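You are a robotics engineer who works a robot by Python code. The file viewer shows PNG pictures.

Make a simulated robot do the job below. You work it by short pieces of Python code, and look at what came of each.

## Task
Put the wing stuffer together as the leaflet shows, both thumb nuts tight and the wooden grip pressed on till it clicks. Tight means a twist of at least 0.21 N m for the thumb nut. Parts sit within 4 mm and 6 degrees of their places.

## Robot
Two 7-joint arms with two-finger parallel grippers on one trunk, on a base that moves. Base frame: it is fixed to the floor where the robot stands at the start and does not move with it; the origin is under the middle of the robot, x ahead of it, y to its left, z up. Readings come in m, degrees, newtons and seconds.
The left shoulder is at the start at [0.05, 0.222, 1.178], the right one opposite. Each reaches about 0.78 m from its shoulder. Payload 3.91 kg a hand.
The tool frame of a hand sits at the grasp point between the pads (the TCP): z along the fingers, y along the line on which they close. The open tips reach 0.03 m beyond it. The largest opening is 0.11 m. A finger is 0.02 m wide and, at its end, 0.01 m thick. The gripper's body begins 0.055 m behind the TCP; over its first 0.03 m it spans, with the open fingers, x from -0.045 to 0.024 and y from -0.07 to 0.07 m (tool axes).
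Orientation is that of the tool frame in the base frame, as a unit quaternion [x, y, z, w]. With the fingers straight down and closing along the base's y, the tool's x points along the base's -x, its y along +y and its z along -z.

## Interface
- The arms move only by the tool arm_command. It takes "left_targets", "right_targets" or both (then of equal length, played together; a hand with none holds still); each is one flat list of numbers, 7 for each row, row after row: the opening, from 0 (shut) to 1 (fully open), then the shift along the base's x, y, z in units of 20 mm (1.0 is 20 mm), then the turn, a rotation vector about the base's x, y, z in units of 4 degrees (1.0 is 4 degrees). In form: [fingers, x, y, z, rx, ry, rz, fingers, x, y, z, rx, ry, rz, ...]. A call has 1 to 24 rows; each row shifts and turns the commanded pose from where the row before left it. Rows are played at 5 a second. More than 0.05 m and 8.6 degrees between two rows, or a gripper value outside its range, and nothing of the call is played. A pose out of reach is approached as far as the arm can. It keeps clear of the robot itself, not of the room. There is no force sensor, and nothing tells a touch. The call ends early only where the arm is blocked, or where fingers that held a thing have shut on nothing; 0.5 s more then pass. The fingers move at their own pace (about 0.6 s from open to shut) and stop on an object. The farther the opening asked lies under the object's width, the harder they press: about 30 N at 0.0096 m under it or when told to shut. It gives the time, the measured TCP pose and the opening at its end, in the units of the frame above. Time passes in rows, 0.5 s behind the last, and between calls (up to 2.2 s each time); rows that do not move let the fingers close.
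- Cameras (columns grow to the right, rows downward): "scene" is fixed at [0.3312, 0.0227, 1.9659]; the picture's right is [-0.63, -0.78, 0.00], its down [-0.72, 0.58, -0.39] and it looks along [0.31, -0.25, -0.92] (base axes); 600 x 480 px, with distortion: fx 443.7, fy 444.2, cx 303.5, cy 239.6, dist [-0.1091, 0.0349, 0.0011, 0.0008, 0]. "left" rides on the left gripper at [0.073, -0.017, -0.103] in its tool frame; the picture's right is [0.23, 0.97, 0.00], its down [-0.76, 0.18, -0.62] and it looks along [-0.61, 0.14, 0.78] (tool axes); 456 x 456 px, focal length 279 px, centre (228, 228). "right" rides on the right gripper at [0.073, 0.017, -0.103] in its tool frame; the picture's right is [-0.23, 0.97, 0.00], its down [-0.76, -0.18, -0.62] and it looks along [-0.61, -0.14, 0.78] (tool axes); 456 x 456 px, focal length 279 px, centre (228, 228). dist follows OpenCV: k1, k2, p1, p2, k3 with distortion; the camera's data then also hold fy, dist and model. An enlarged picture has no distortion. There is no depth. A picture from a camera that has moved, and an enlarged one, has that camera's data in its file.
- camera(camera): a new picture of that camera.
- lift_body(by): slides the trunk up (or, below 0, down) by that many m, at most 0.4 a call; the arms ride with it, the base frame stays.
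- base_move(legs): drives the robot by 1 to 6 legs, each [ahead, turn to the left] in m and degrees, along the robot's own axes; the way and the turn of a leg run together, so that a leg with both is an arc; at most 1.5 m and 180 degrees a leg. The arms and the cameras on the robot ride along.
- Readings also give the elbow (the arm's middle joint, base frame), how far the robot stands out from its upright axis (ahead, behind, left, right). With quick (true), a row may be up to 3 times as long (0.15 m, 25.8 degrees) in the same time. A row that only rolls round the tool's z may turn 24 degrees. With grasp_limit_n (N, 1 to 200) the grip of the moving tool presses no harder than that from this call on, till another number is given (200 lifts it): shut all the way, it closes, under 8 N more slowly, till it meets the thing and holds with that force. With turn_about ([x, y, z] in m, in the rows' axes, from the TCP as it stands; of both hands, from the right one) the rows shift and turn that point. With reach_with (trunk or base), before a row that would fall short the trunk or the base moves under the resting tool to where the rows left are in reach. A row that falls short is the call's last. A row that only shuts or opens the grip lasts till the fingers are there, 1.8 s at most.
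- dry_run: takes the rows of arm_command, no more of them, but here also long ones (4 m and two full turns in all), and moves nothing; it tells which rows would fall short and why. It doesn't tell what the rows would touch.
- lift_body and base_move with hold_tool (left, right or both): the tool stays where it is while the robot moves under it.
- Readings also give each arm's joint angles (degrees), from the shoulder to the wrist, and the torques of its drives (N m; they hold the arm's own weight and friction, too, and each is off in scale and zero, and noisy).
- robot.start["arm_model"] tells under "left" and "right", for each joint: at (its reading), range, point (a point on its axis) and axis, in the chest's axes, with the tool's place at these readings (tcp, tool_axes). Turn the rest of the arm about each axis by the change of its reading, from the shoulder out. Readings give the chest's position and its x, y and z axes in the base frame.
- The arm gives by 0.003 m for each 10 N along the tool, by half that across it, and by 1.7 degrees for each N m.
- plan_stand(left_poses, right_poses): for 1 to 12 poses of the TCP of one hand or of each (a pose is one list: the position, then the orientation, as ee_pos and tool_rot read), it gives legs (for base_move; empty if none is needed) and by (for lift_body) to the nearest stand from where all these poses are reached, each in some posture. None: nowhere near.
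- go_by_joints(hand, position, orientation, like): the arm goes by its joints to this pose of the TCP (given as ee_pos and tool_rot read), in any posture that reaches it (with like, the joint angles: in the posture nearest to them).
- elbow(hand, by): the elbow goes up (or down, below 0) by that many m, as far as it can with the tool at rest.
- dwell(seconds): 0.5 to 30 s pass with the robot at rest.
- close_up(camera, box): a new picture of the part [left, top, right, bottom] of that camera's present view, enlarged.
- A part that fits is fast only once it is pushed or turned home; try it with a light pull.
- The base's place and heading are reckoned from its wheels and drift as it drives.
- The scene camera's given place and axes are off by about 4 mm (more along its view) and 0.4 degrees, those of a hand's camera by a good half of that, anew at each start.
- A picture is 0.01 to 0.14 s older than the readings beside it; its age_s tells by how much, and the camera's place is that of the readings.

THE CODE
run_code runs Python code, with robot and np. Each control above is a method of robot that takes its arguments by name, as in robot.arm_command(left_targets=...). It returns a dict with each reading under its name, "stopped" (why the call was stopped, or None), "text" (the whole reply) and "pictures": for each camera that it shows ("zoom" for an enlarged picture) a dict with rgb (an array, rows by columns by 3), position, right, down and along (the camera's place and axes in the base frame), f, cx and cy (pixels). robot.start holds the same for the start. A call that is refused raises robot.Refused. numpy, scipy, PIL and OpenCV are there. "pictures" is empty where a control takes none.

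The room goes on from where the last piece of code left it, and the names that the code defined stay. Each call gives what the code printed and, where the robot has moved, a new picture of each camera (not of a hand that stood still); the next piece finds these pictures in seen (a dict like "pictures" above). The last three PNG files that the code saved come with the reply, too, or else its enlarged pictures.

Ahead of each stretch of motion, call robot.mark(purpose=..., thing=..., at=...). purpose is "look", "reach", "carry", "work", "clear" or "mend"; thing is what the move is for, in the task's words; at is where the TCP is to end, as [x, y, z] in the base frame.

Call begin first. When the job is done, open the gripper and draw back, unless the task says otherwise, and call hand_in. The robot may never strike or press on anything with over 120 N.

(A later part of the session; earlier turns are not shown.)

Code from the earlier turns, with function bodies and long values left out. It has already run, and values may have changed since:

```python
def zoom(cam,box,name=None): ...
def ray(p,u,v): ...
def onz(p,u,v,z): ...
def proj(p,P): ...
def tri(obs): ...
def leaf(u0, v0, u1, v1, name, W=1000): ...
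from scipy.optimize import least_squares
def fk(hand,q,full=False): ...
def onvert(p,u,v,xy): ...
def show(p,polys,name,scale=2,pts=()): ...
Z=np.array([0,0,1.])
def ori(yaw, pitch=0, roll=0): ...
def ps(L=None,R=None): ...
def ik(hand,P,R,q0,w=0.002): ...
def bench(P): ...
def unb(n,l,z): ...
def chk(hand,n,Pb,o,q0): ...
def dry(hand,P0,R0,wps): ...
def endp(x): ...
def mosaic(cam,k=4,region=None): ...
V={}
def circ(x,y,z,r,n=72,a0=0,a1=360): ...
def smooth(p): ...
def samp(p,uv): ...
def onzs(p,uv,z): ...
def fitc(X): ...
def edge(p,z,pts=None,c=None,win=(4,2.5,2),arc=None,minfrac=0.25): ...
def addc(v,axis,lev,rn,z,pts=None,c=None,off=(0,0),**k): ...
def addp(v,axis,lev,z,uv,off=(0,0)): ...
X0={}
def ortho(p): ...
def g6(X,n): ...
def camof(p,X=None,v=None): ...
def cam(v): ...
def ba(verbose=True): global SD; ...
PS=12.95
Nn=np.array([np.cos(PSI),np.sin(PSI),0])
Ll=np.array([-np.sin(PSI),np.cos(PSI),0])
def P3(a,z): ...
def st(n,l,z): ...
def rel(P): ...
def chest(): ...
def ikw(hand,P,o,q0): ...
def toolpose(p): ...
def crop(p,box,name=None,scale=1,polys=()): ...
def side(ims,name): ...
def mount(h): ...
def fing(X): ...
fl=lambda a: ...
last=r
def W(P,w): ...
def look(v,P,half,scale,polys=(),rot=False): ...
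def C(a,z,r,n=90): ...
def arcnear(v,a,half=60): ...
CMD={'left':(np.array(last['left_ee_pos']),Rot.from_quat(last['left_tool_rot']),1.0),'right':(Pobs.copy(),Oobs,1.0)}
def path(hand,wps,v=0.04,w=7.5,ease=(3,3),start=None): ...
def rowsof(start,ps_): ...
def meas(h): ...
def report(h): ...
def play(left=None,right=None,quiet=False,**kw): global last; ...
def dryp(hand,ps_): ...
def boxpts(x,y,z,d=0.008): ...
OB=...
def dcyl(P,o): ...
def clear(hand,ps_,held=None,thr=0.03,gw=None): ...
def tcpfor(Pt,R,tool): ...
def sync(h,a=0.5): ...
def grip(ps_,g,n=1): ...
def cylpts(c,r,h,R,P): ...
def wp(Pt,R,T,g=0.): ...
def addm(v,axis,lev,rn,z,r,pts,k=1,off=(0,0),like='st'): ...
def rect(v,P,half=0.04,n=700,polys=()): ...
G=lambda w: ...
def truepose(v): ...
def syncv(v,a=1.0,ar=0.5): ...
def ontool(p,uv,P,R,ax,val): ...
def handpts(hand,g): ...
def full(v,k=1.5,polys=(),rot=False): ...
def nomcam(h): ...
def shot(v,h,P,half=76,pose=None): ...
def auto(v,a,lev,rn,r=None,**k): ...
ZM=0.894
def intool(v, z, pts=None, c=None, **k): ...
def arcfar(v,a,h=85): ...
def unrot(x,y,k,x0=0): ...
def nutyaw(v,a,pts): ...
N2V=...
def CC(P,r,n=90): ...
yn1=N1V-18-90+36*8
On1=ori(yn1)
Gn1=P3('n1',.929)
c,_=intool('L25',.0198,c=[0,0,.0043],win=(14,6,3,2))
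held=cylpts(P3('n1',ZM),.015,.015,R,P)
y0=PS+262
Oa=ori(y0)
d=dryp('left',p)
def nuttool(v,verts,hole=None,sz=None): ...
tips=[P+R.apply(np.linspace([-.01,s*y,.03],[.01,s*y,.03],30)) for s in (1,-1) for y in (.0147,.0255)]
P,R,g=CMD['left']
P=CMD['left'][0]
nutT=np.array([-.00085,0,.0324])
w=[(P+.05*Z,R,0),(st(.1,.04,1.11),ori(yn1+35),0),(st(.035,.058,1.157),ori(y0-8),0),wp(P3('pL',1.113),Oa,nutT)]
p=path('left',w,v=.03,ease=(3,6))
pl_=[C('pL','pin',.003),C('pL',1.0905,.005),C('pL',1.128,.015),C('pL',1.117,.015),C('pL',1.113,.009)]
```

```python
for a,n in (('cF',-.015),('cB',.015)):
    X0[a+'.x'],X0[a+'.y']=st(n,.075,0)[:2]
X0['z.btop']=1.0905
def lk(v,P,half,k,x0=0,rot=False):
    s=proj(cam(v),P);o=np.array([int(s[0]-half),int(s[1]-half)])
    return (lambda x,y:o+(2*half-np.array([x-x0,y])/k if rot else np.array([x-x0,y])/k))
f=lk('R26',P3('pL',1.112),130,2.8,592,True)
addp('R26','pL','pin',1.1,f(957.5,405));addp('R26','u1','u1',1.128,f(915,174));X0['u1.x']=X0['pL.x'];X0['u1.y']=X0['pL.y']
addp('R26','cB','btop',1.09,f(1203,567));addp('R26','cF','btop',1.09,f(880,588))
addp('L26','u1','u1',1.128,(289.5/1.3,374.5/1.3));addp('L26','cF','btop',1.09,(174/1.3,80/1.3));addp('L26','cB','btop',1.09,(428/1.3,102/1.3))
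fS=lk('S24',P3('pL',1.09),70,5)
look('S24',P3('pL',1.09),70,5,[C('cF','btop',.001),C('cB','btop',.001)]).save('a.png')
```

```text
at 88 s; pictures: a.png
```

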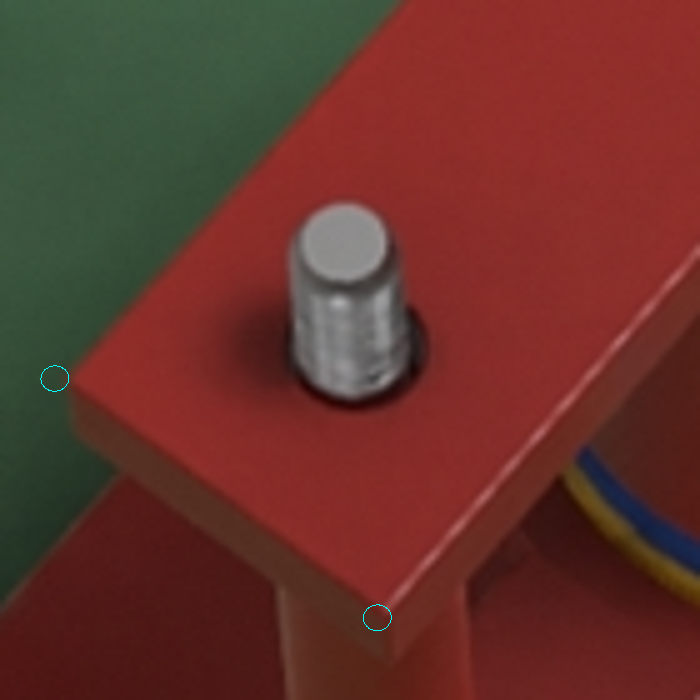

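```python
addp('S24','cB','btop',1.09,fS(71,384));addp('S24','cF','btop',1.09,fS(384,613));auto('S24','pL','pin','pintop',win=(2.5,2));auto('S24','pR','pin','pintop',win=(2.5,2))
ba(['u1','cF','cB','btop','pin']);syncv('L26',0,0);print((rel(P3('u1','u1'))-rel(P3('pL','pin')))*1000)
P,R=truepose('L26');print(R.inv().apply(P3('u1','u1')-P)*1000)
```

```text
S24 pL pin pintop [ 0.6466 -0.1925  0.003 ] 120
S24 pR pin pintop [ 0.6739 -0.3092  0.003 ] 109
cost 105.5 [('L1', 'st', 'bridge', 2.9), ('R2', 'pL', 'pin', 2.5), ('R2', 'st', 'bridge', 2.0), ('R1', 'st', 'seat', 1.9), ('S4', 'cup4', 'cup4', 2.2), ('L7', 'st', 'bridge', 2.5), ('R7', 'st', 'bridge', 2.1), ('R7', 'noz7', 'noz7', 3.0), ('R8', 'nz', 'nz', 2.3), ('R8', 'st', 'bridge', 2.0), ('L8', 'st', 'bridge', 2.1), ('S9s', 'nz', 'nz', 2.2)]
camleft [ 1.5 -0.   2.2] [ 0.1   0.11 -0.08] [0.2 0.3 0.6]
camright [ 0.6 -2.1  3. ] [ 0.29 -0.02 -0.13] [0.2 0.3 0.6]
camscene [2.2 2.4 3.4] [0.19 0.13 0.1 ] [1.7 1.8 1.7]
odo [-5.7  0.7 -0.2] [-0.01 -0.01  0.49] [2.1 1.7 0.7]
z.pin 1108.8(0.5); r.pintop 3.0(0.0); cF.x 628.5(0.4); cF.y -181.5(0.4); cB.x 657.2(0.4); cB.y -174.9(0.4); z.btop 1090.8(0.5); u1.x 646.6(0.4); u1.y -193.2(0.5); z.u1 1127.9(0.6)
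true-cmd [-0.2 -0.4  0.8] [ 0.27  0.1  -0.2 ] true-picpose [-0.8  0.8 -0.4]
[-0.3378 -0.763  19.1622]
[-1.4174 -0.0504 18.2905]
at 88 s; pictures: none, as the robot has not moved
```

```python
P,R,g=CMD['left'];nutT=np.array([-.0011,0,.0338])
CMD['left']=(P3('u1','u1')-R.apply([-.0011,0,.0178]),R,g)
def nutpose(a,zb,yaw,T=None,g=0.): return wp(P3(a,zb),ori(yaw),nutT if T is None else T,g)
play(left=[nutpose('pL',z,y0) for z in (1.1105,1.108,1.1055,1.104)])
def sidelook(v,a='pL',zb=None):
    shot(v,'right',P3(a,1.11),38,'R26');V[v].update({k:V['R26'][k] for k in ('position','right','down','along')})
    return look(v,P3(a,1.106),110,3,[C(a,'pin',.003),C(a,1.0908,.005)]+([C(a,zb+.016,.015),C(a,zb,.009)] if zb else []),True)
sidelook('R27',zb=1.104).save('a.png')
```

```text
left t 89.1 rel [   0.1   60.6 1138.7] err mm [ 0.1 -0.3  0.9] deg [ 0.12  0.22 -0.17] open 0.0293 
  q [139.7, 11.8, -120.0, 97.2, -41.6, 73.9, 145.0] tq [12.32, 2.69, 4.55, -3.25, -0.07, -0.12, -0.05] elbow [0.4569, 0.0157, 1.3959] chest [0.2835, -0.3035, 1.1772]
at 89 s; pictures: scene, left, a.png
```

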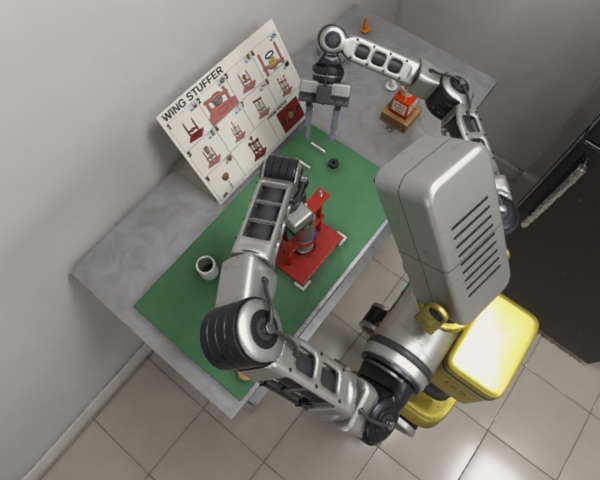

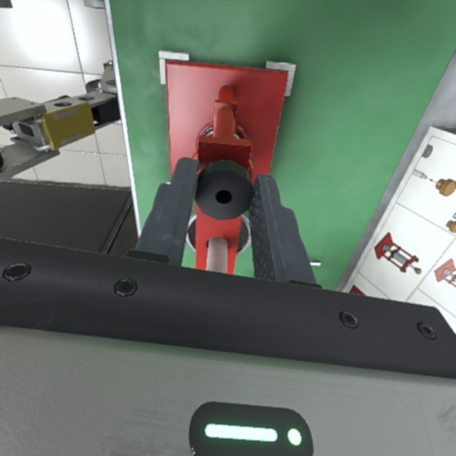

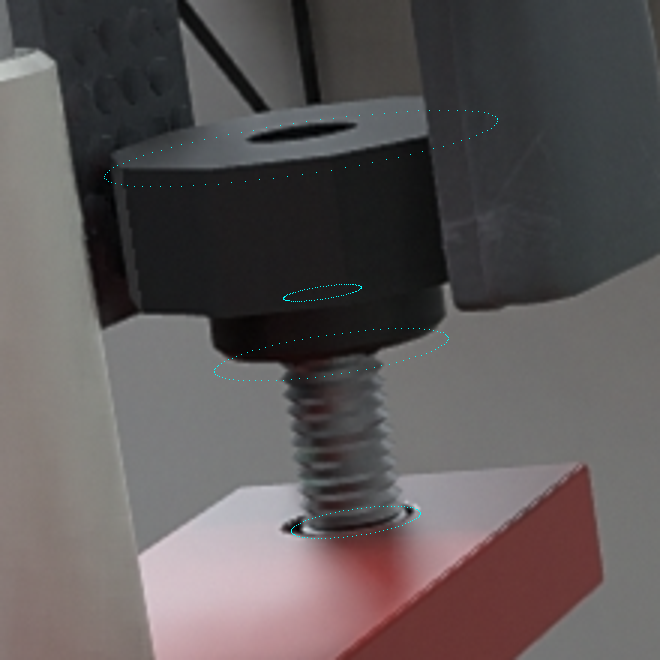

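```python
play(left=[nutpose('pL',z,y0) for z in (1.1015,1.099)])
sidelook('R28',zb=1.099).save('a.png')
```

```text
left t 90.0 rel [   0.7   61.1 1133.1] err mm [0.6 0.2 0.3] deg [-0.19 -0.13  0.16] open 0.0293 
  q [139.5, 12.0, -120.5, 98.4, -42.2, 72.3, 145.9] tq [12.27, 2.63, 4.82, -3.4, 0.1, 0.01, -0.11] elbow [0.4593, 0.0173, 1.3949] chest [0.2834, -0.3035, 1.1772]
at 90 s; pictures: scene, left, a.png
```

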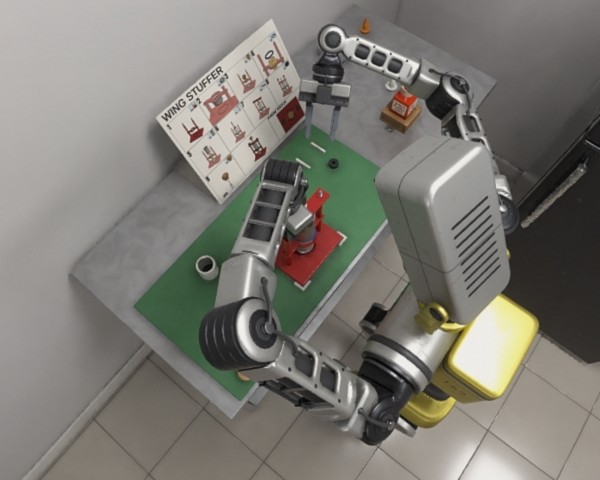

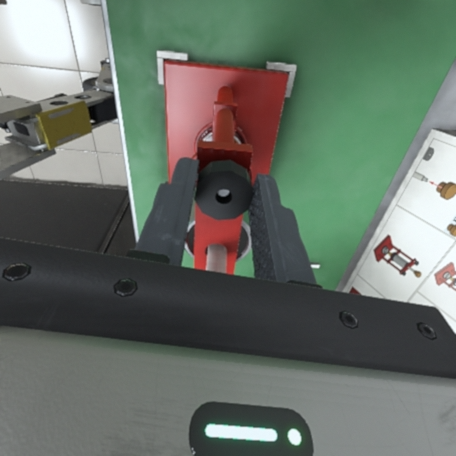

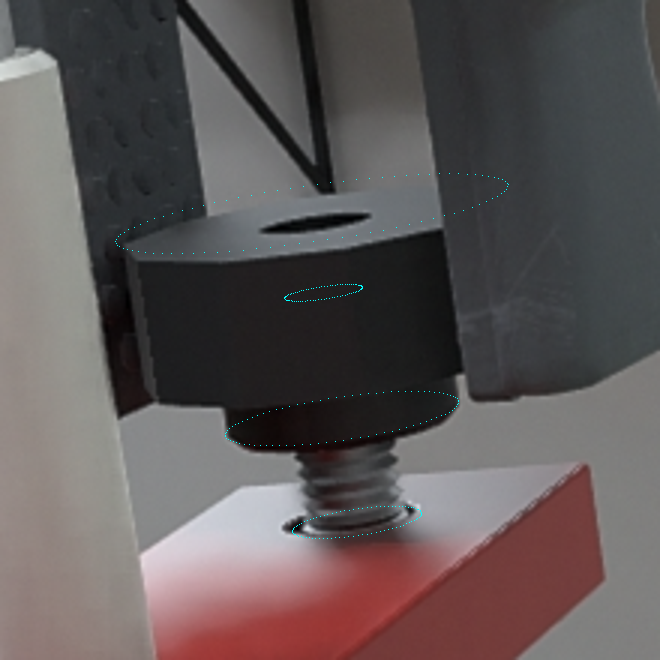

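```python
play(left=[nutpose('pL',z,y0) for z in (1.0965,1.094)])
sidelook('R29',zb=1.094).save('a.png')
```

```text
left t 90.7 rel [  -0.6   60.3 1130. ] err mm [-0.7 -0.7  2.2] deg [-0.03 -0.16  0.16] open 0.0293 
  q [139.3, 11.9, -120.6, 98.5, -42.4, 72.2, 145.9] tq [10.91, 2.79, 3.53, -2.85, -0.06, -0.3, 0.01] elbow [0.4608, 0.0177, 1.3951] chest [0.2832, -0.3036, 1.1773]
at 91 s; pictures: scene, a.png
```

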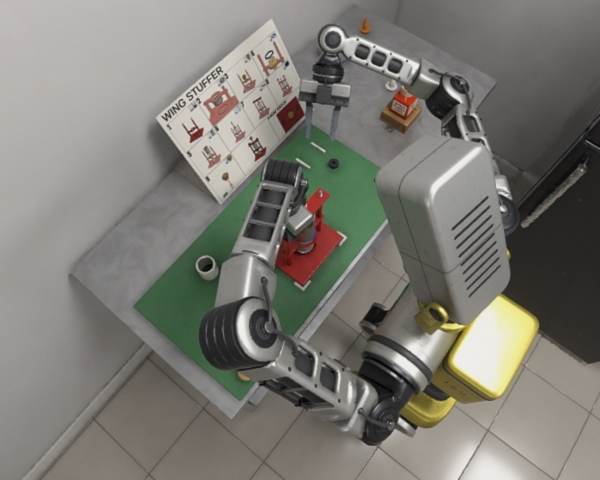

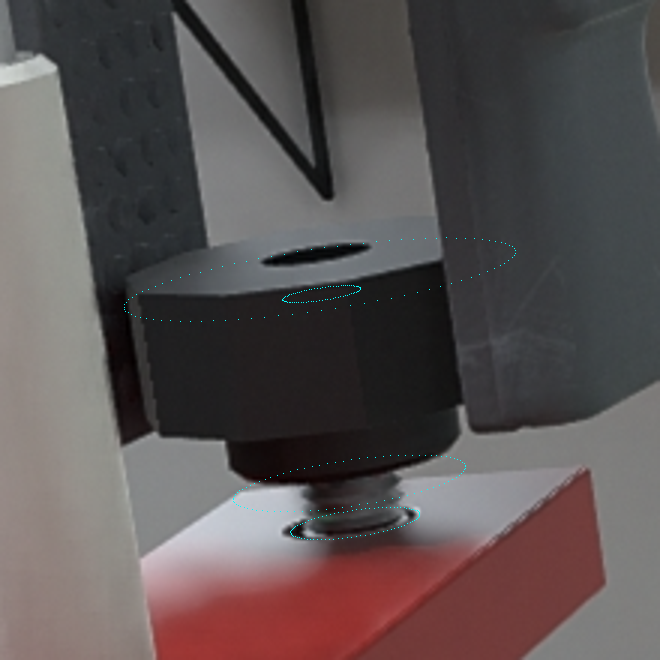

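```python
robot.mark(purpose='work',thing='thumb nut',at=fl(P3('pL',1.1246)))
try:
    play(left=[nutpose('pL',1.094,y0-a) for a in (12,32,54,76,98,120,135)])
except robot.Refused as e: print(e)
sidelook('R30',zb=1.094).save('a.png')
```

```text
left t 92.5 rel [   0.4   58.2 1130.4] err mm [-0.2 -0.8  2.6] deg [0.   0.   0.43] open 0.0293 
  q [120.3, 17.9, -98.3, 98.1, -61.3, 87.8, 23.5] tq [13.3, 0.46, 6.29, -2.22, -0.12, -0.47, -0.12] elbow [0.5007, 0.0564, 1.3194] chest [0.2831, -0.3033, 1.1775]
at 93 s; pictures: scene, left, a.png
```

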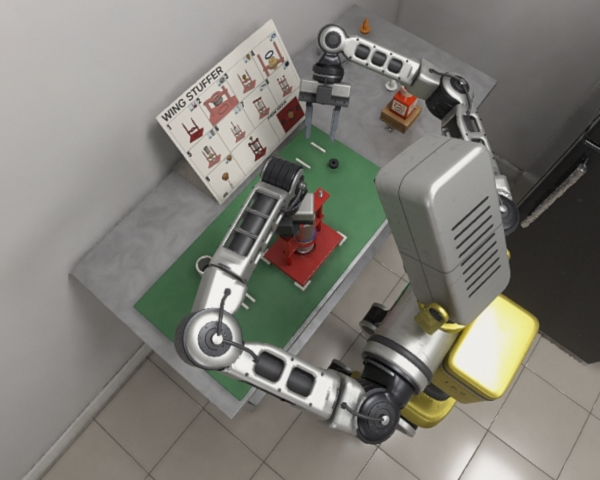

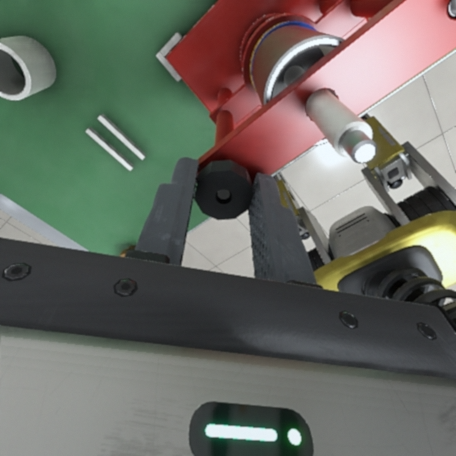

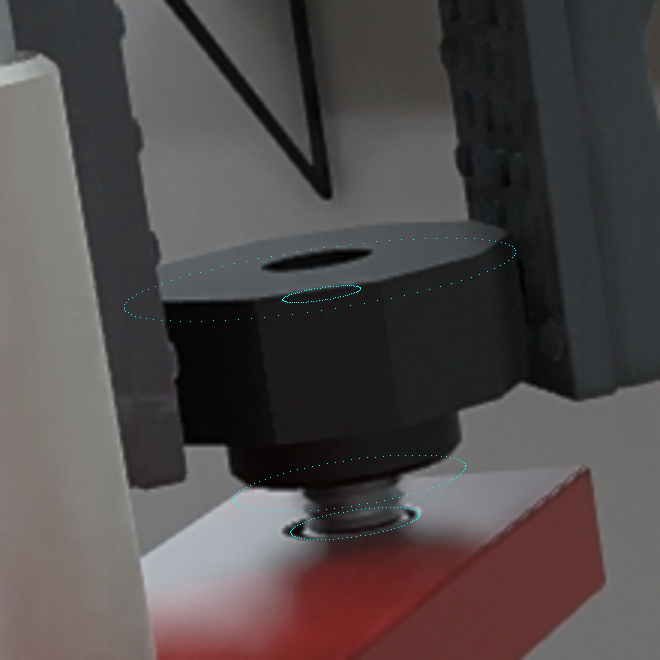

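```python
def ramp(total,step=23.5):
    n=int(np.ceil(abs(total)/step+0.8));w=np.ones(n);w[0]=w[-1]=0.6;return np.cumsum(w)/w.sum()*total
play(left=[nutpose('pL',1.094-.0004*a/180,y0-135-a) for a in ramp(180)])
sidelook('R31',zb=1.094).save('a.png')
```

```text
left t 94.7 rel [   0.2   61.  1130.2] err mm [1.  0.3 2.8] deg [ 0.25 -0.03  0.06] open 0.0293 
  q [103.4, 17.8, -78.5, 98.6, -74.7, 103.3, -150.4] tq [13.83, 0.38, 7.29, -1.9, -0.35, -0.36, -0.1] elbow [0.5305, 0.0642, 1.247] chest [0.2833, -0.3034, 1.1774]
at 95 s; pictures: scene, left, a.png
```

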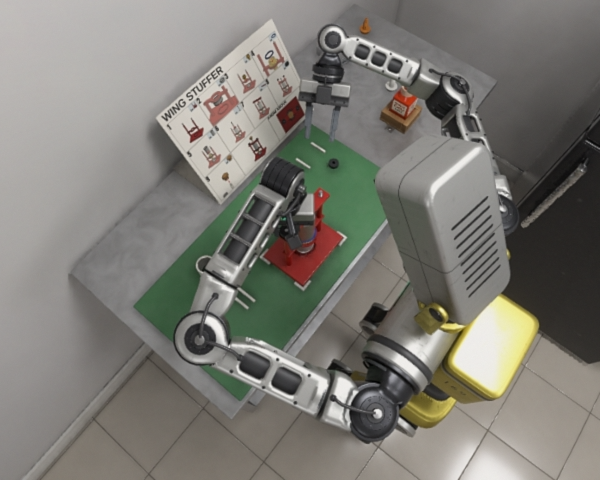

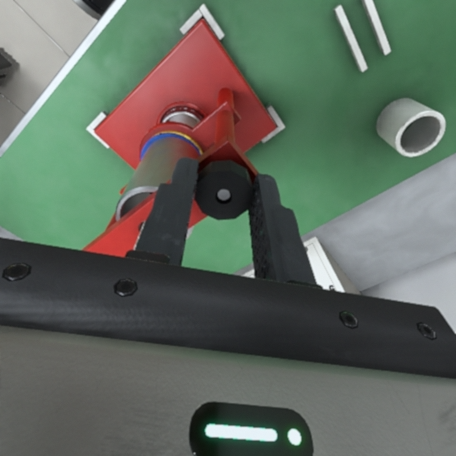

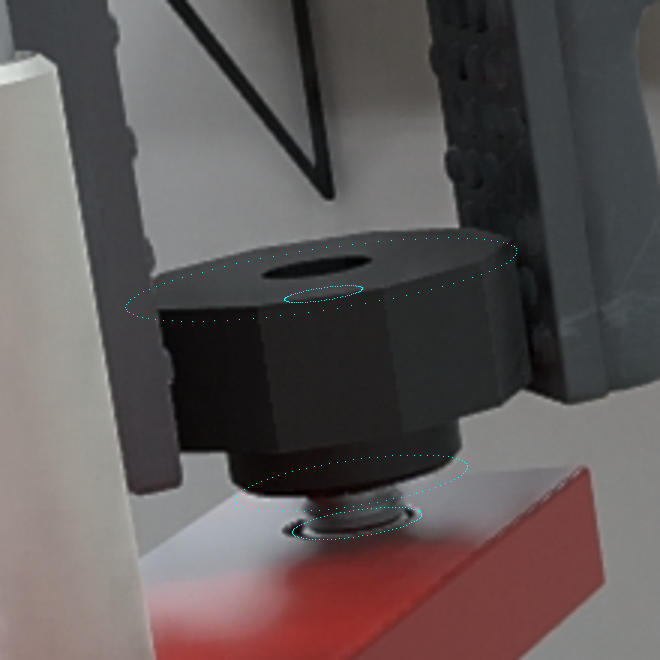

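```python
def stroke(h,a,ytop,z0,turn,back=True,**kw):
    P,R,g=CMD[h];rows=[]
    if back:
        y=YAW[h];rows=[(P,R,G(.039))];T=P3(a,z0)+OFF[h]
        rows+=[(P+(T-P)*b/(ytop-y),ori(y+b),G(.039)) for b in ramp(ytop-y)];rows=grip(rows,0.)
        if play(**{h:rows},quiet=True,**kw): return
        YAW[h]=ytop;P=T;print('regrip opening',last[h+'_opening'],'tq7',last[h+'_joint torques'][6],'q7',last[h+'_joint angles'][6])
    y=YAW[h];play(**{h:[(P-.00125*b/360*Z,ori(y-b),0.) for b in ramp(turn)]},**kw);YAW[h]=y-turn
YAW={'left':y0-315};OFF={'left':np.zeros(3),'right':np.zeros(3)}
stroke('left','pL',y0+9,1.128,324);i1=sidelook('R32',zb=1.0908)
stroke('left','pL',y0+9,1.128,324);i2=sidelook('R33',zb=1.0908)
side([i1,i2],'a.png')
```

```text
regrip opening 0.0293 tq7 0.0 q7 154.1
left t 102.7 rel [   0.2   59.8 1127.7] err mm [ 0.3 -0.1  0.8] deg [0.06 0.1  0.17] open 0.0293 
  q [103.8, 17.7, -79.4, 98.4, -74.4, 102.5, -150.6] tq [13.37, 0.89, 6.65, -1.46, -0.5, -0.42, -0.06] elbow [0.533, 0.0619, 1.2515] chest [0.2833, -0.3037, 1.1783]
regrip opening 0.0293 tq7 -0.02 q7 155.4
left t 110.8 rel [   1.5   59.5 1126.3] err mm [ 1.6 -0.4 -0.6] deg [ 0.1  -0.06 -0.19] open 0.0292 
  q [105.9, 18.1, -81.8, 98.4, -72.9, 100.4, -151.5] tq [13.75, 1.45, 6.97, -2.01, -0.56, -0.3, -0.12] elbow [0.5285, 0.0655, 1.2577] chest [0.2834, -0.3038, 1.1782]
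at 111 s; pictures: scene, a.png
```

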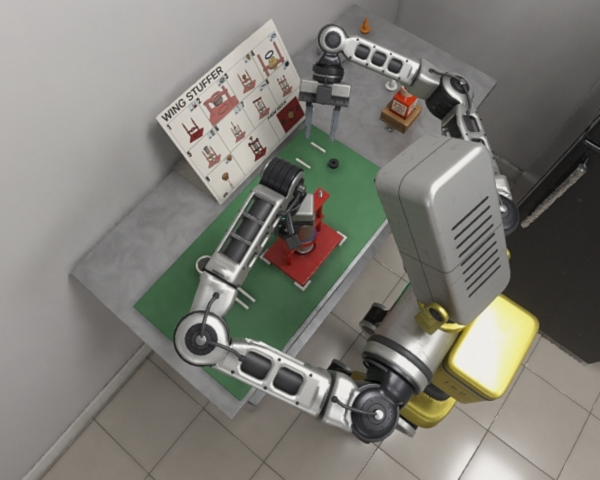

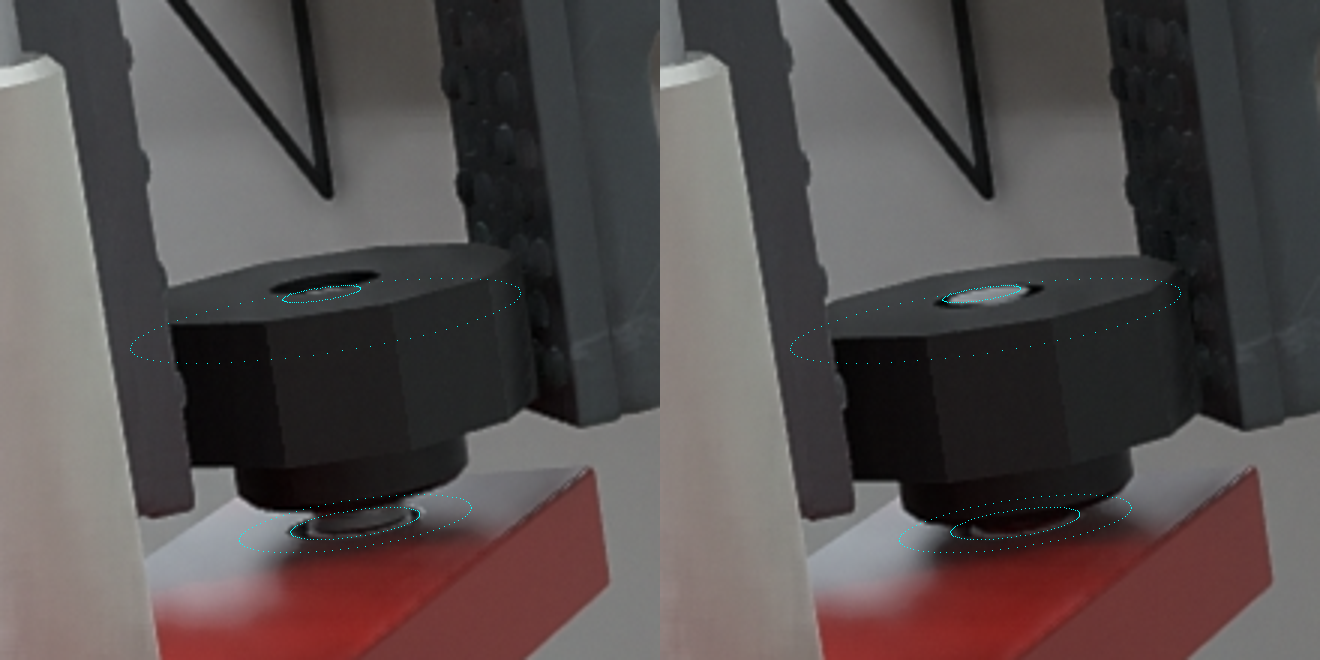

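```python
def sideforce(h,b5=-.07,b6=-.08):
    q=np.array(last[h+'_joint angles']);c,Rc=chest();J=[]
    f=lambda q:(lambda P,R:Rc.apply(P+R@[0,0,.024]))(*fk(h,q))
    for i in (4,5):
        d=np.zeros(7);d[i]=.01;j=(f(q+d)-f(q))/np.radians(.01);J.append([j@Nn,j@Ll])
    t=last[h+'_joint torques'];return np.linalg.solve(np.array(J),[t[4]-b5,t[5]-b6])
F=sideforce('left');print('hand pushes (n,l)',F)
OFF['left']=-(F[0]*Nn+F[1]*Ll)*0.00015
stroke('left','pL',y0+9,1.1275,324);print(sideforce('left'));sidelook('R34',zb=1.0908).save('a.png')
```

```text
hand pushes (n,l) [ 2.453  -0.6775]
regrip opening 0.0292 tq7 -0.06 q7 149.8
left t 118.8 rel [   0.9   59.4 1127.9] err mm [ 1.4 -0.5  1.5] deg [-0.03 -0.25 -0.08] open 0.0293 
  q [105.5, 18.1, -81.4, 98.6, -73.4, 100.6, -151.3] tq [12.83, 1.71, 6.55, -1.24, -0.01, -0.1, -0.07] elbow [0.5276, 0.0643, 1.2567] chest [0.2835, -0.304, 1.1782]
[-0.269  -0.1331]
at 119 s; pictures: scene, a.png
```

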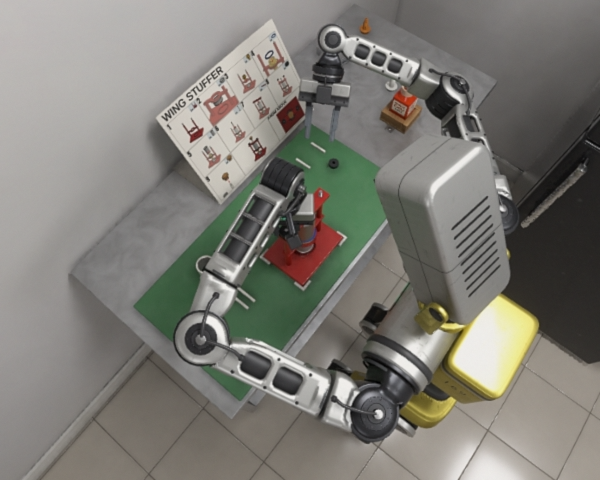

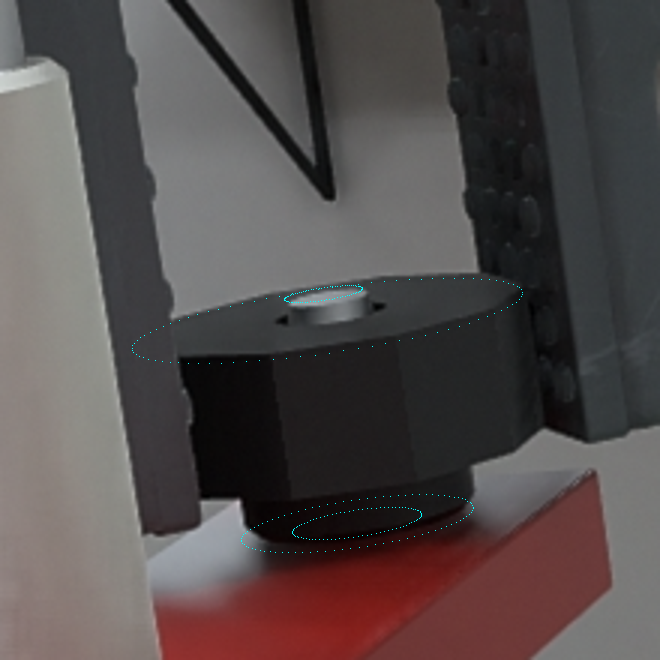

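```python
stroke('left','pL',y0+9,1.127,130)
def twist(h,d,**kw):
    P,R,g=CMD[h];YAW[h]-=d;s=play(**{h:[(P-.00125*d/360*Z,ori(YAW[h]),0.)]},quiet=True,**kw)
    lag=np.degrees((meas(h)[1]*CMD[h][1].inv()).as_rotvec())[2];t=last[h+'_joint torques'][6]
    print('yaw %.0f tq7 %.2f lag %.2f open %.4f q7 %.0f'%(YAW[h],t,lag,last[h+'_opening'],last[h+'_joint angles'][6]),sideforce(h).round(1));return t,s
t=last['left_joint torques'][6]
for i in range(9):
    if t<-0.2: break
    t,s=twist('left',18)
    if s: break
shot('L35','left',P3('pL',1.107),50)
side([sidelook('R35',zb=1.0908),full('L35',1.4)],'a.png')
```

```text
regrip opening 0.0295 tq7 -0.03 q7 150.6
left t 125.1 rel [   0.5   59.3 1124.9] err mm [ 0.9 -0.6 -1.6] deg [ 0.    0.   -0.08] open 0.0293 
  q [123.6, 17.5, -103.0, 98.8, -58.5, 84.0, 35.4] tq [13.63, 2.64, 6.47, -3.35, -0.49, -0.34, -0.11] elbow [0.4935, 0.0533, 1.3326] chest [0.2846, -0.3044, 1.1785]
yaw 136 tq7 -0.16 lag 0.26 open 0.0293 q7 18 [0.7 0.5]
yaw 118 tq7 -0.18 lag 0.04 open 0.0293 q7 2 [1.1 0.6]
yaw 100 tq7 -0.15 lag 0.28 open 0.0282 q7 -15 [-0.1  0.1]
yaw 82 tq7 -0.29 lag 0.51 open 0.0293 q7 -32 [3.1 1.5]
at 128 s; pictures: scene, left, a.png
```

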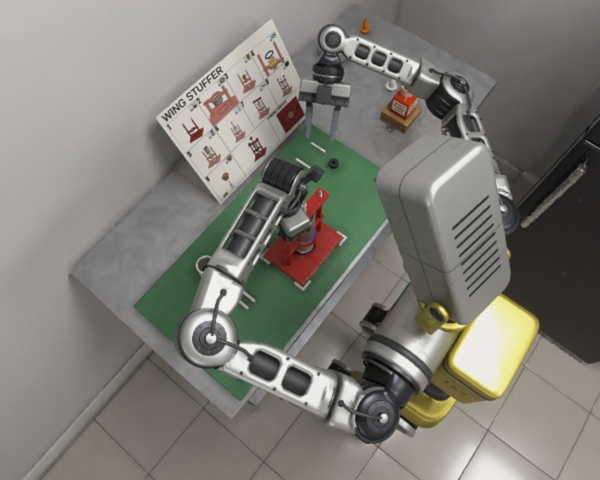

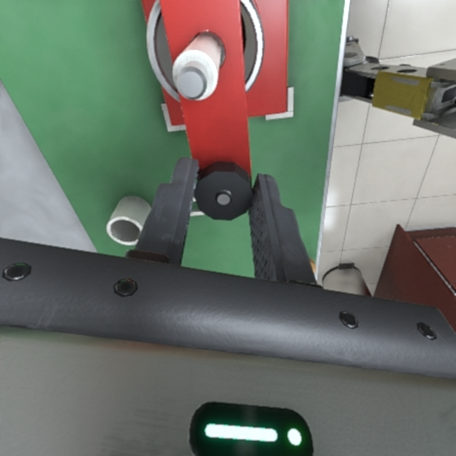

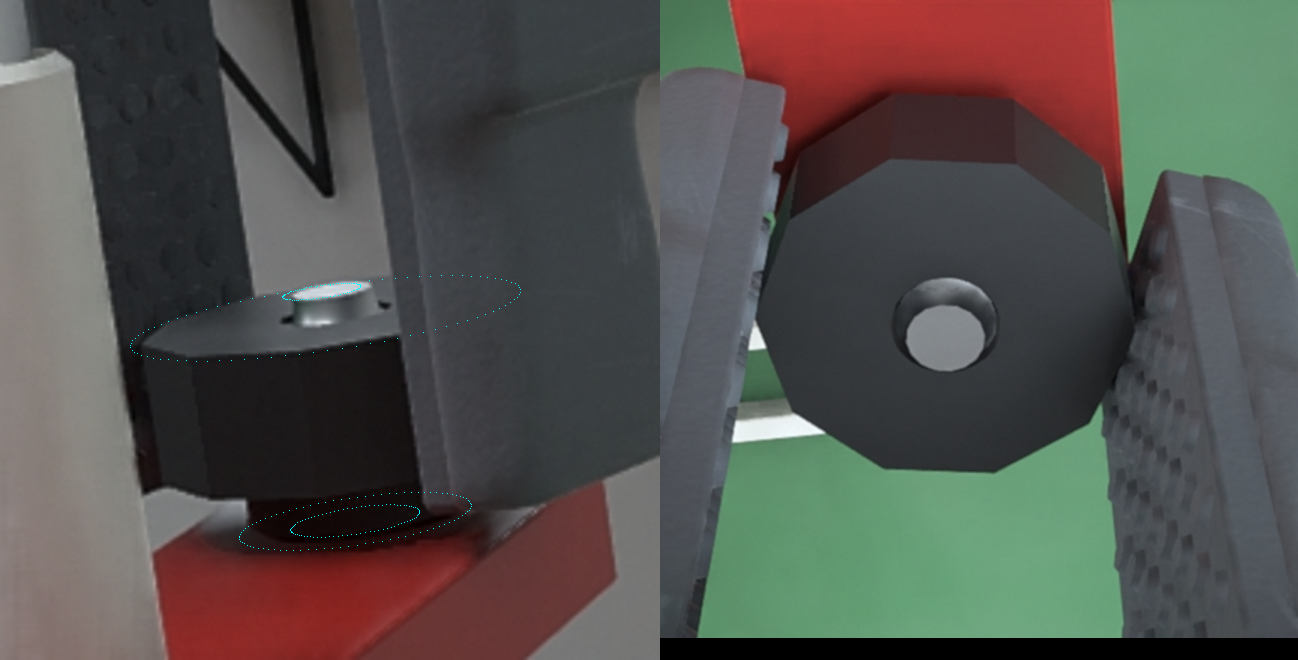

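```python
nuttool('L35',(np.array([(891,158),(1016,164),(1109,233),(1134,330),(1091,423),(995,473),(885,468),(792,412),(758,316),(793,218)])-[660,0])/1.4)
for i in range(4):
    t,s=twist('left',5,grasp_limit_n=26)
    if t<-0.39 or s: break
shot('L36','left',P3('pL',1.107),50)
side([sidelook('R36',zb=1.0908),full('L36',1.4)],'a.png')
```

```text
nut top in tool [-1.83  0.09 18.27] res [ 1.1  0.6 -0.3 -1.5  0.8  0.4 -0.6  1.5 -1.9 -0.3] vertex angle 7.404055925972886
yaw 77 tq7 -0.30 lag 0.55 open 0.0288 q7 -37 [4.4 0.4]
yaw 72 tq7 -0.22 lag 0.80 open 0.0294 q7 -42 [2.8 0.9]
yaw 67 tq7 -0.15 lag 0.62 open 0.0287 q7 -46 [1.5 0.1]
yaw 62 tq7 -0.14 lag 0.47 open 0.0284 q7 -52 [ 2.1 -0.4]
at 130 s; pictures: scene, left, a.png
```

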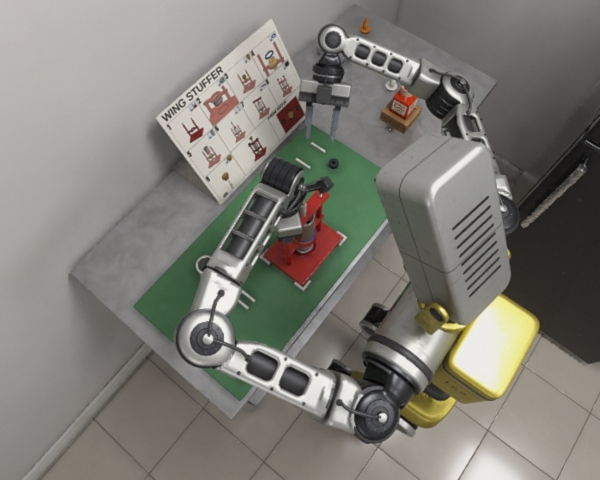

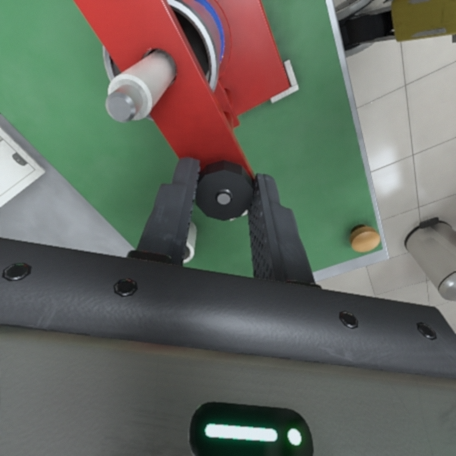

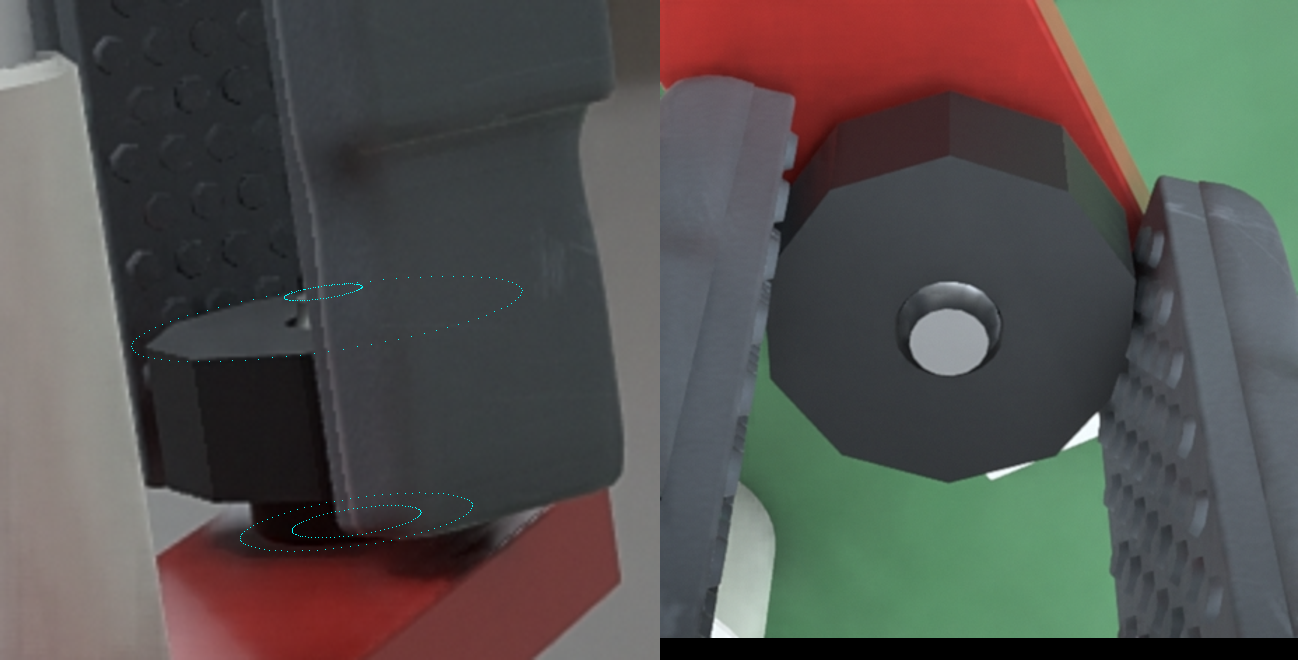

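```python
t,s=twist('left',11,grasp_limit_n=200)
for i in range(3):
    if t<-0.39 or s: break
    t,s=twist('left',3)
shot('L37','left',P3('pL',1.107),50)
side([sidelook('R37',zb=1.0908),full('L37',1.4)],'a.png')
```

```text
yaw 51 tq7 -0.48 lag 0.85 open 0.0278 q7 -62 [ 5.1 -0.8]
at 130 s; pictures: scene, left, a.png
```

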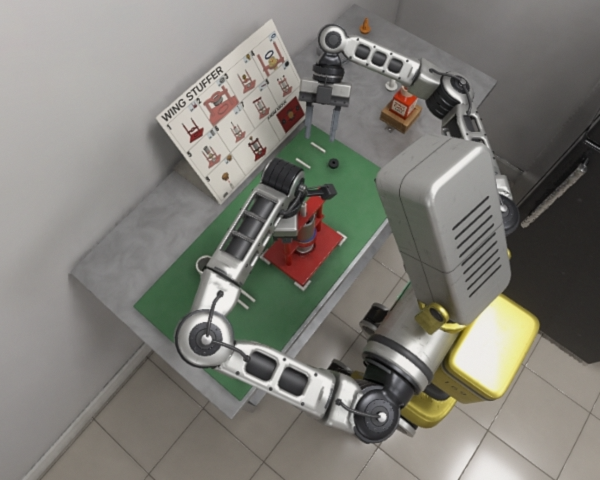

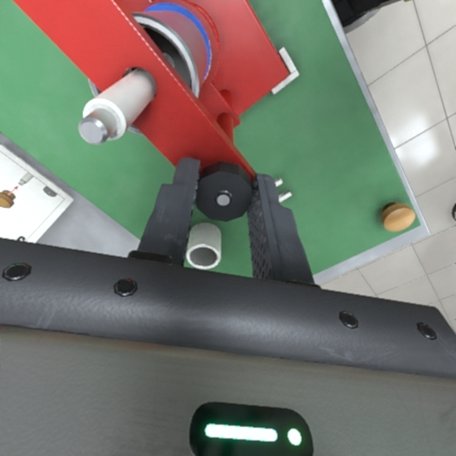

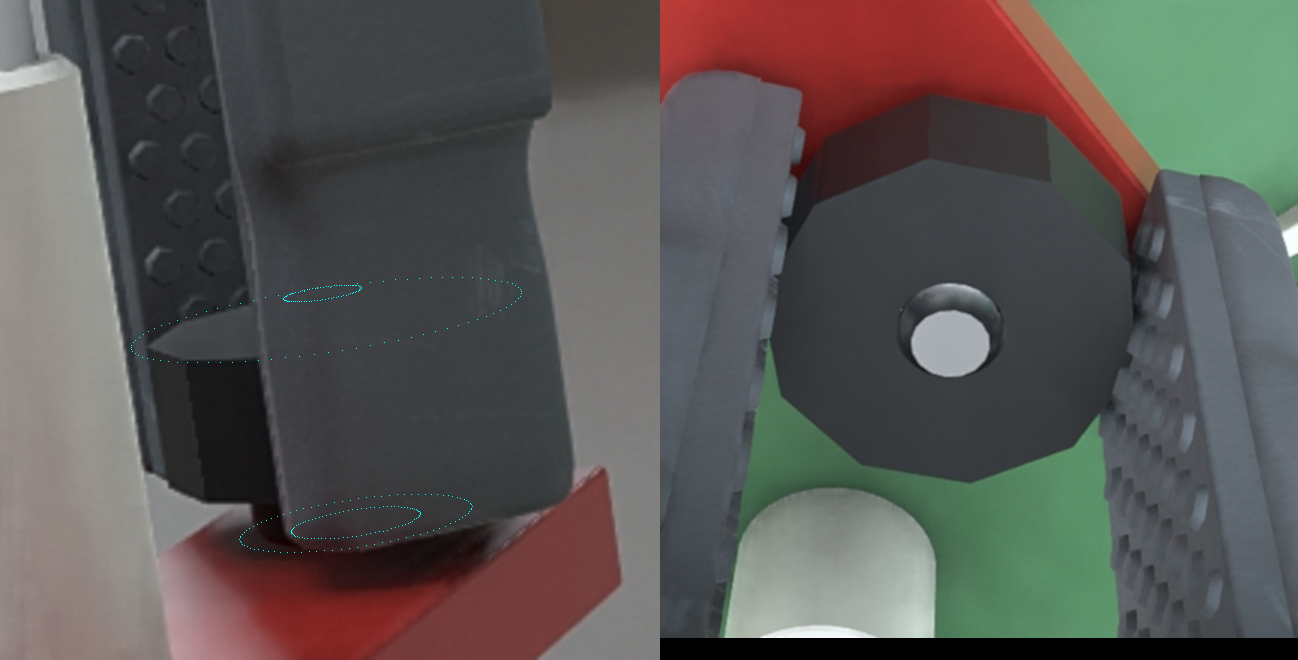

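```python
P,R,g=CMD['left']
robot.mark(purpose='clear',thing='thumb nut',at=fl(P))
play(left=[(P,R,G(.042))])
shot('R38','right',P3('st',1.115),45)
gp=np.array([.497,.048,.915]);X0['gr.x'],X0['gr.y']=gp[:2]
pl_=[C('rod2','rod',.003),C('pL','pin',.003),C('pR','pin',.003)]
full('R38',1.7,pl_,True).save('a.png')
pl_=[C('gr',.894,.013),C('gr',.906,.02),C('gr',.916,.02)]
side([full('L14g',1,pl_),look('L15g',gp,130,1.75,pl_,True),look('R2',gp,57,4,pl_,True),look('R15',gp,45,5,pl_,True)],'b.png')
```

```text
left t 131.1 rel [   1.7   57.9 1124.1] err mm [ 2.1 -2.  -2.1] deg [0.09 0.14 0.39] open 0.0418 
  q [112.1, 18.5, -89.8, 98.5, -68.1, 94.1, -62.1] tq [14.06, 1.19, 6.85, -1.63, -0.02, -0.13, -0.1] elbow [0.5181, 0.0608, 1.288] chest [0.2832, -0.3047, 1.1777]
at 131 s; pictures: scene, left, a.png, b.png
```

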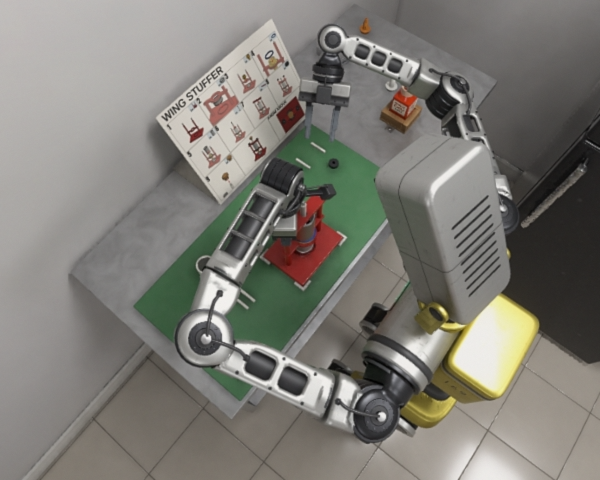

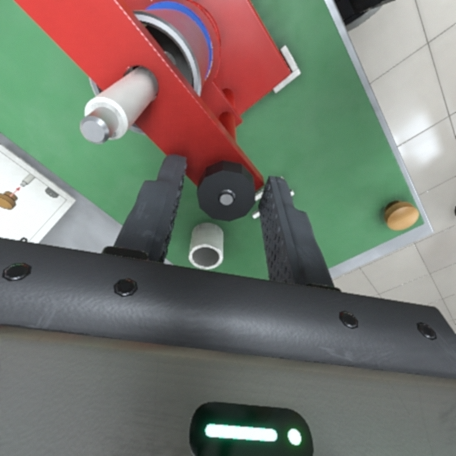

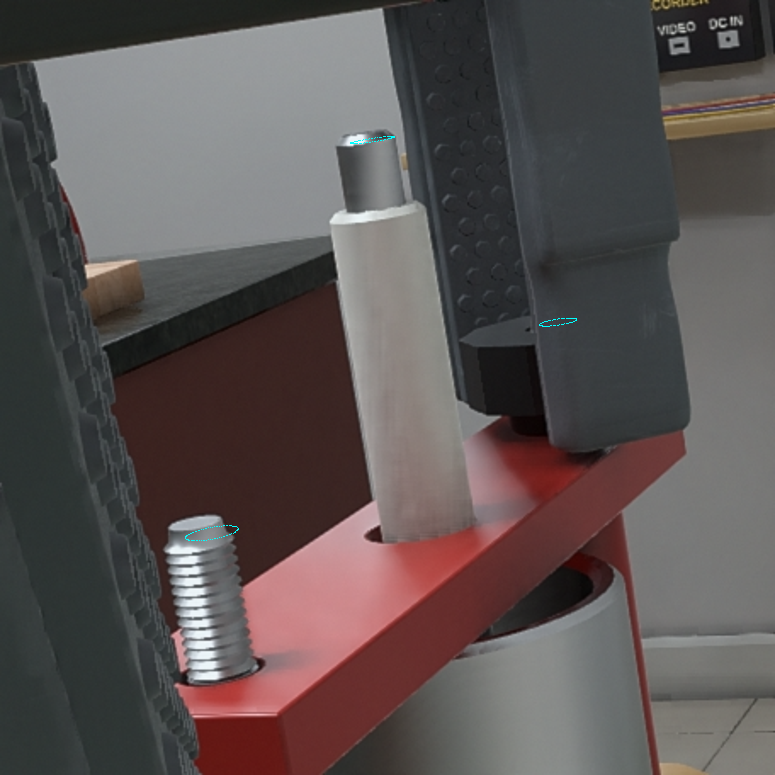

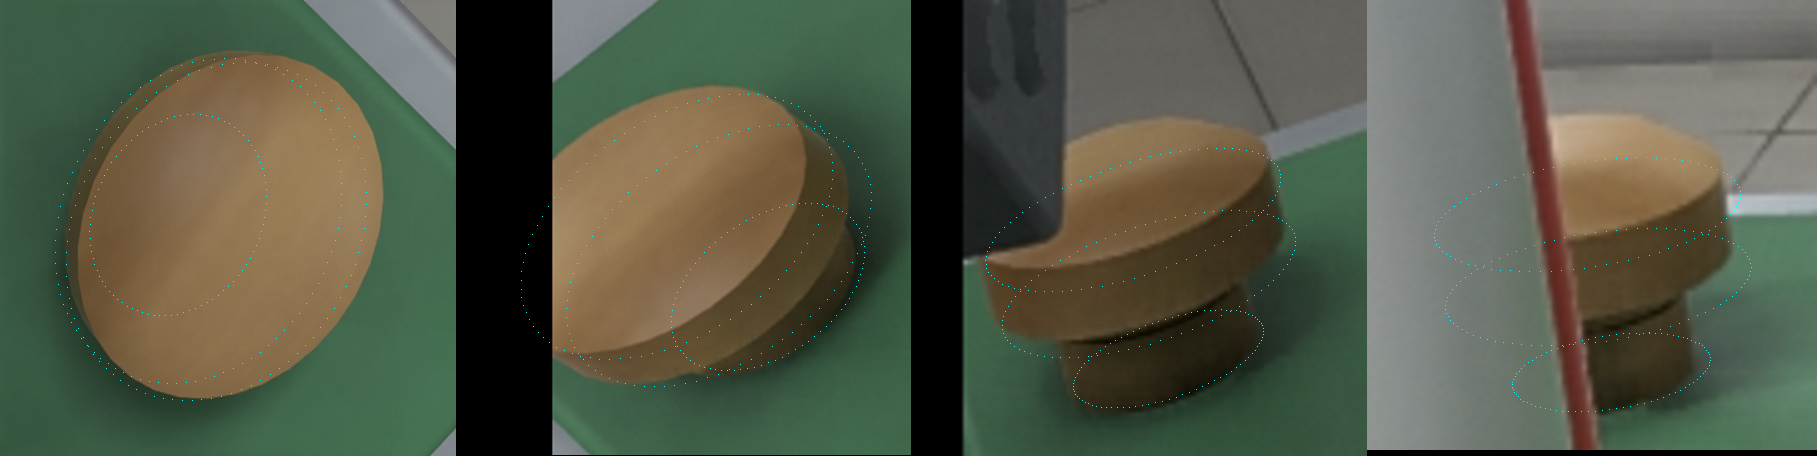

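```python
addp('R38','pR2','pin',1.1088,unrot(195,524,1.7));addp('R38','rod3','rod',1.1457,unrot(366,132,1.7))
for a,b in (('pR2','pR'),('rod3','rod2'),('pL2','pL')): X0[a+'.x']=X0[b+'.x'];X0[a+'.y']=X0[b+'.y']
shot('R38b','right',P3('noz',.93),76,'R38');shot('R38c','right',st(.066,-.085,.9),50,'R38')
addc('L14g','gr','gr','gr',.920,[(78,265),(130,115),(255,56),(383,195),(310,350),(200,399)])
addc('L13g','gr','gr','gr',.920,[(681-592,240),(830-592,56),(949-592,190),(795-592,370)])
addc('zB','gr','gr','gr',.920,[(314,389),(355,347),(394,386),(353,429)])
f=lk('R2',gp,57,4,911,True);addm('R2','gr','gr','gr',.92,.02,[f(*a) for a in [(985,256),(1040,268),(1130,251),(1220,213),(1271,160)]])
ba(['gr','pR2']);print(rel(P3('gr','gr')))
P,R,g=CMD['left'];Og=ori(PS+20);Gg=P3('gr',.906+.03)
pL_=path('left',[(P+.025*Z,R,g),(st(-.02,.12,1.15),ori(PS+33),G(.05)),(st(-.085,.3,1.04),ori(PS+22),G(.058)),(Gg+.035*Z,Og,G(.058))],v=.035,ease=(3,3));clear('left',pL_);d1=dryp('left',pL_)
yn2=N2V-90+36*7;On2=ori(yn2);Gn2=P3('n2',.9285)
pR_=path('right',[(st(.092,-.24,1.04),ori(yn2-8,10),G(.046)),(Gn2+.026*Z,On2,G(.046))],v=.03,ease=(3,4));clear('right',pR_);d2=dryp('right',pR_);print(d1,d2)
assert 'every' in d1 and 'every' in d2
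robot.mark(purpose='reach',thing='thumb nut',at=fl(Gn2))
play(left=pL_,right=pR_)
shot('R39','right',P3('n2','nut'),45);shot('L39','left',P3('gr','gr'),55);shot('S39','scene',P3('bt',1.11),40)
pl_=[C('rod2','rod',.003),C('pL','pin',.003),C('pR','pin',.003)]
side([full('R39',1.3,[C('n2','nut',.015)]),full('L39',1,[C('gr','gr',.02)]),crop(cam('S39'),[150,50,450,400],None,2.5,pl_)],'a.png')
```

```text
L14g gr gr gr [0.4962 0.0464 0.02  ] 117
L13g gr gr gr [0.497  0.0473 0.0201] 117
zB gr gr gr [0.5058 0.0504 0.0201] 120
cost 107.1 [('L1', 'st', 'bridge', 2.9), ('R2', 'pL', 'pin', 2.5), ('R2', 'st', 'bridge', 2.0), ('R1', 'st', 'seat', 1.9), ('S4', 'cup4', 'cup4', 2.2), ('L7', 'st', 'bridge', 2.5), ('R7', 'st', 'bridge', 2.1), ('R7', 'noz7', 'noz7', 3.0), ('R8', 'nz', 'nz', 2.3), ('R8', 'st', 'bridge', 2.0), ('L8', 'st', 'bridge', 2.1), ('S9s', 'nz', 'nz', 2.2)]
camleft [ 1.5 -0.   2.2] [ 0.1   0.12 -0.08] [0.2 0.3 0.5]
camright [ 0.6 -2.   3. ] [ 0.3  -0.01 -0.13] [0.2 0.3 0.6]
camscene [2.1 2.4 3.4] [0.19 0.13 0.09] [1.7 1.8 1.7]
odo [-5.8  0.6 -0.3] [-0.01 -0.01  0.49] [2.1 1.7 0.7]
gr.x 496.1(0.5); gr.y 48.0(0.5); pR2.x 668.2(3.4); pR2.y -305.6(3.6); z.gr 919.7(0.7); r.gr 20.0(0.1)
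[-0.093   0.328   0.9197]
14 rows; q end [  95.   82.  -99.  137.  -93.   86. -106.] min [  95.   19.  -99.   98.  -93.   86. -106.] max [115.  82. -86. 137. -65.  99. -63.] elbow [0.266 0.221 1.18 ]
{'finger-postL': (25, 0), 'finger-pinL': (13, 2), 'finger-barrel': (27, 0), 'finger-rod': (20, 0), 'finger-barL': (16, 0)}
11 rows; q end [  85.   57.  -90.   96.   87.  -86. -112.] min [  85.   47.  -90.   71.   87. -107. -112.] max [ 96.  57. -78.  96. 128. -86. -83.] elbow [ 0.619 -0.694  1.163]
{}
every row is in reach every row is in reach
left t 134.3 rel [-91.3 328.  969.1] err mm [ 1.7  0.1 -1.9] deg [0.   0.   0.04] open 0.0569 
  q [93.1, 81.3, -97.9, 136.6, -93.2, 86.4, -106.0] tq [7.33, 1.17, 5.46, -0.45, 0.03, -0.08, 0.01] elbow [0.2696, 0.2228, 1.1747] chest [0.2833, -0.3039, 1.1771]
right t 134.3 rel [  92.5 -250.4  955.3] err mm [ 1.2 -0.2  0.8] deg [ 0.  -0.  -0.1] open 0.0457 
  q [84.9, 56.7, -89.1, 96.0, 86.8, -87.0, -111.6] tq [10.63, 1.0, 6.58, 0.61, -0.11, -0.04, -0.02] elbow [0.6203, -0.6928, 1.1621] chest [0.2833, -0.3039, 1.1771]
at 134 s; pictures: scene, right, left, a.png
```

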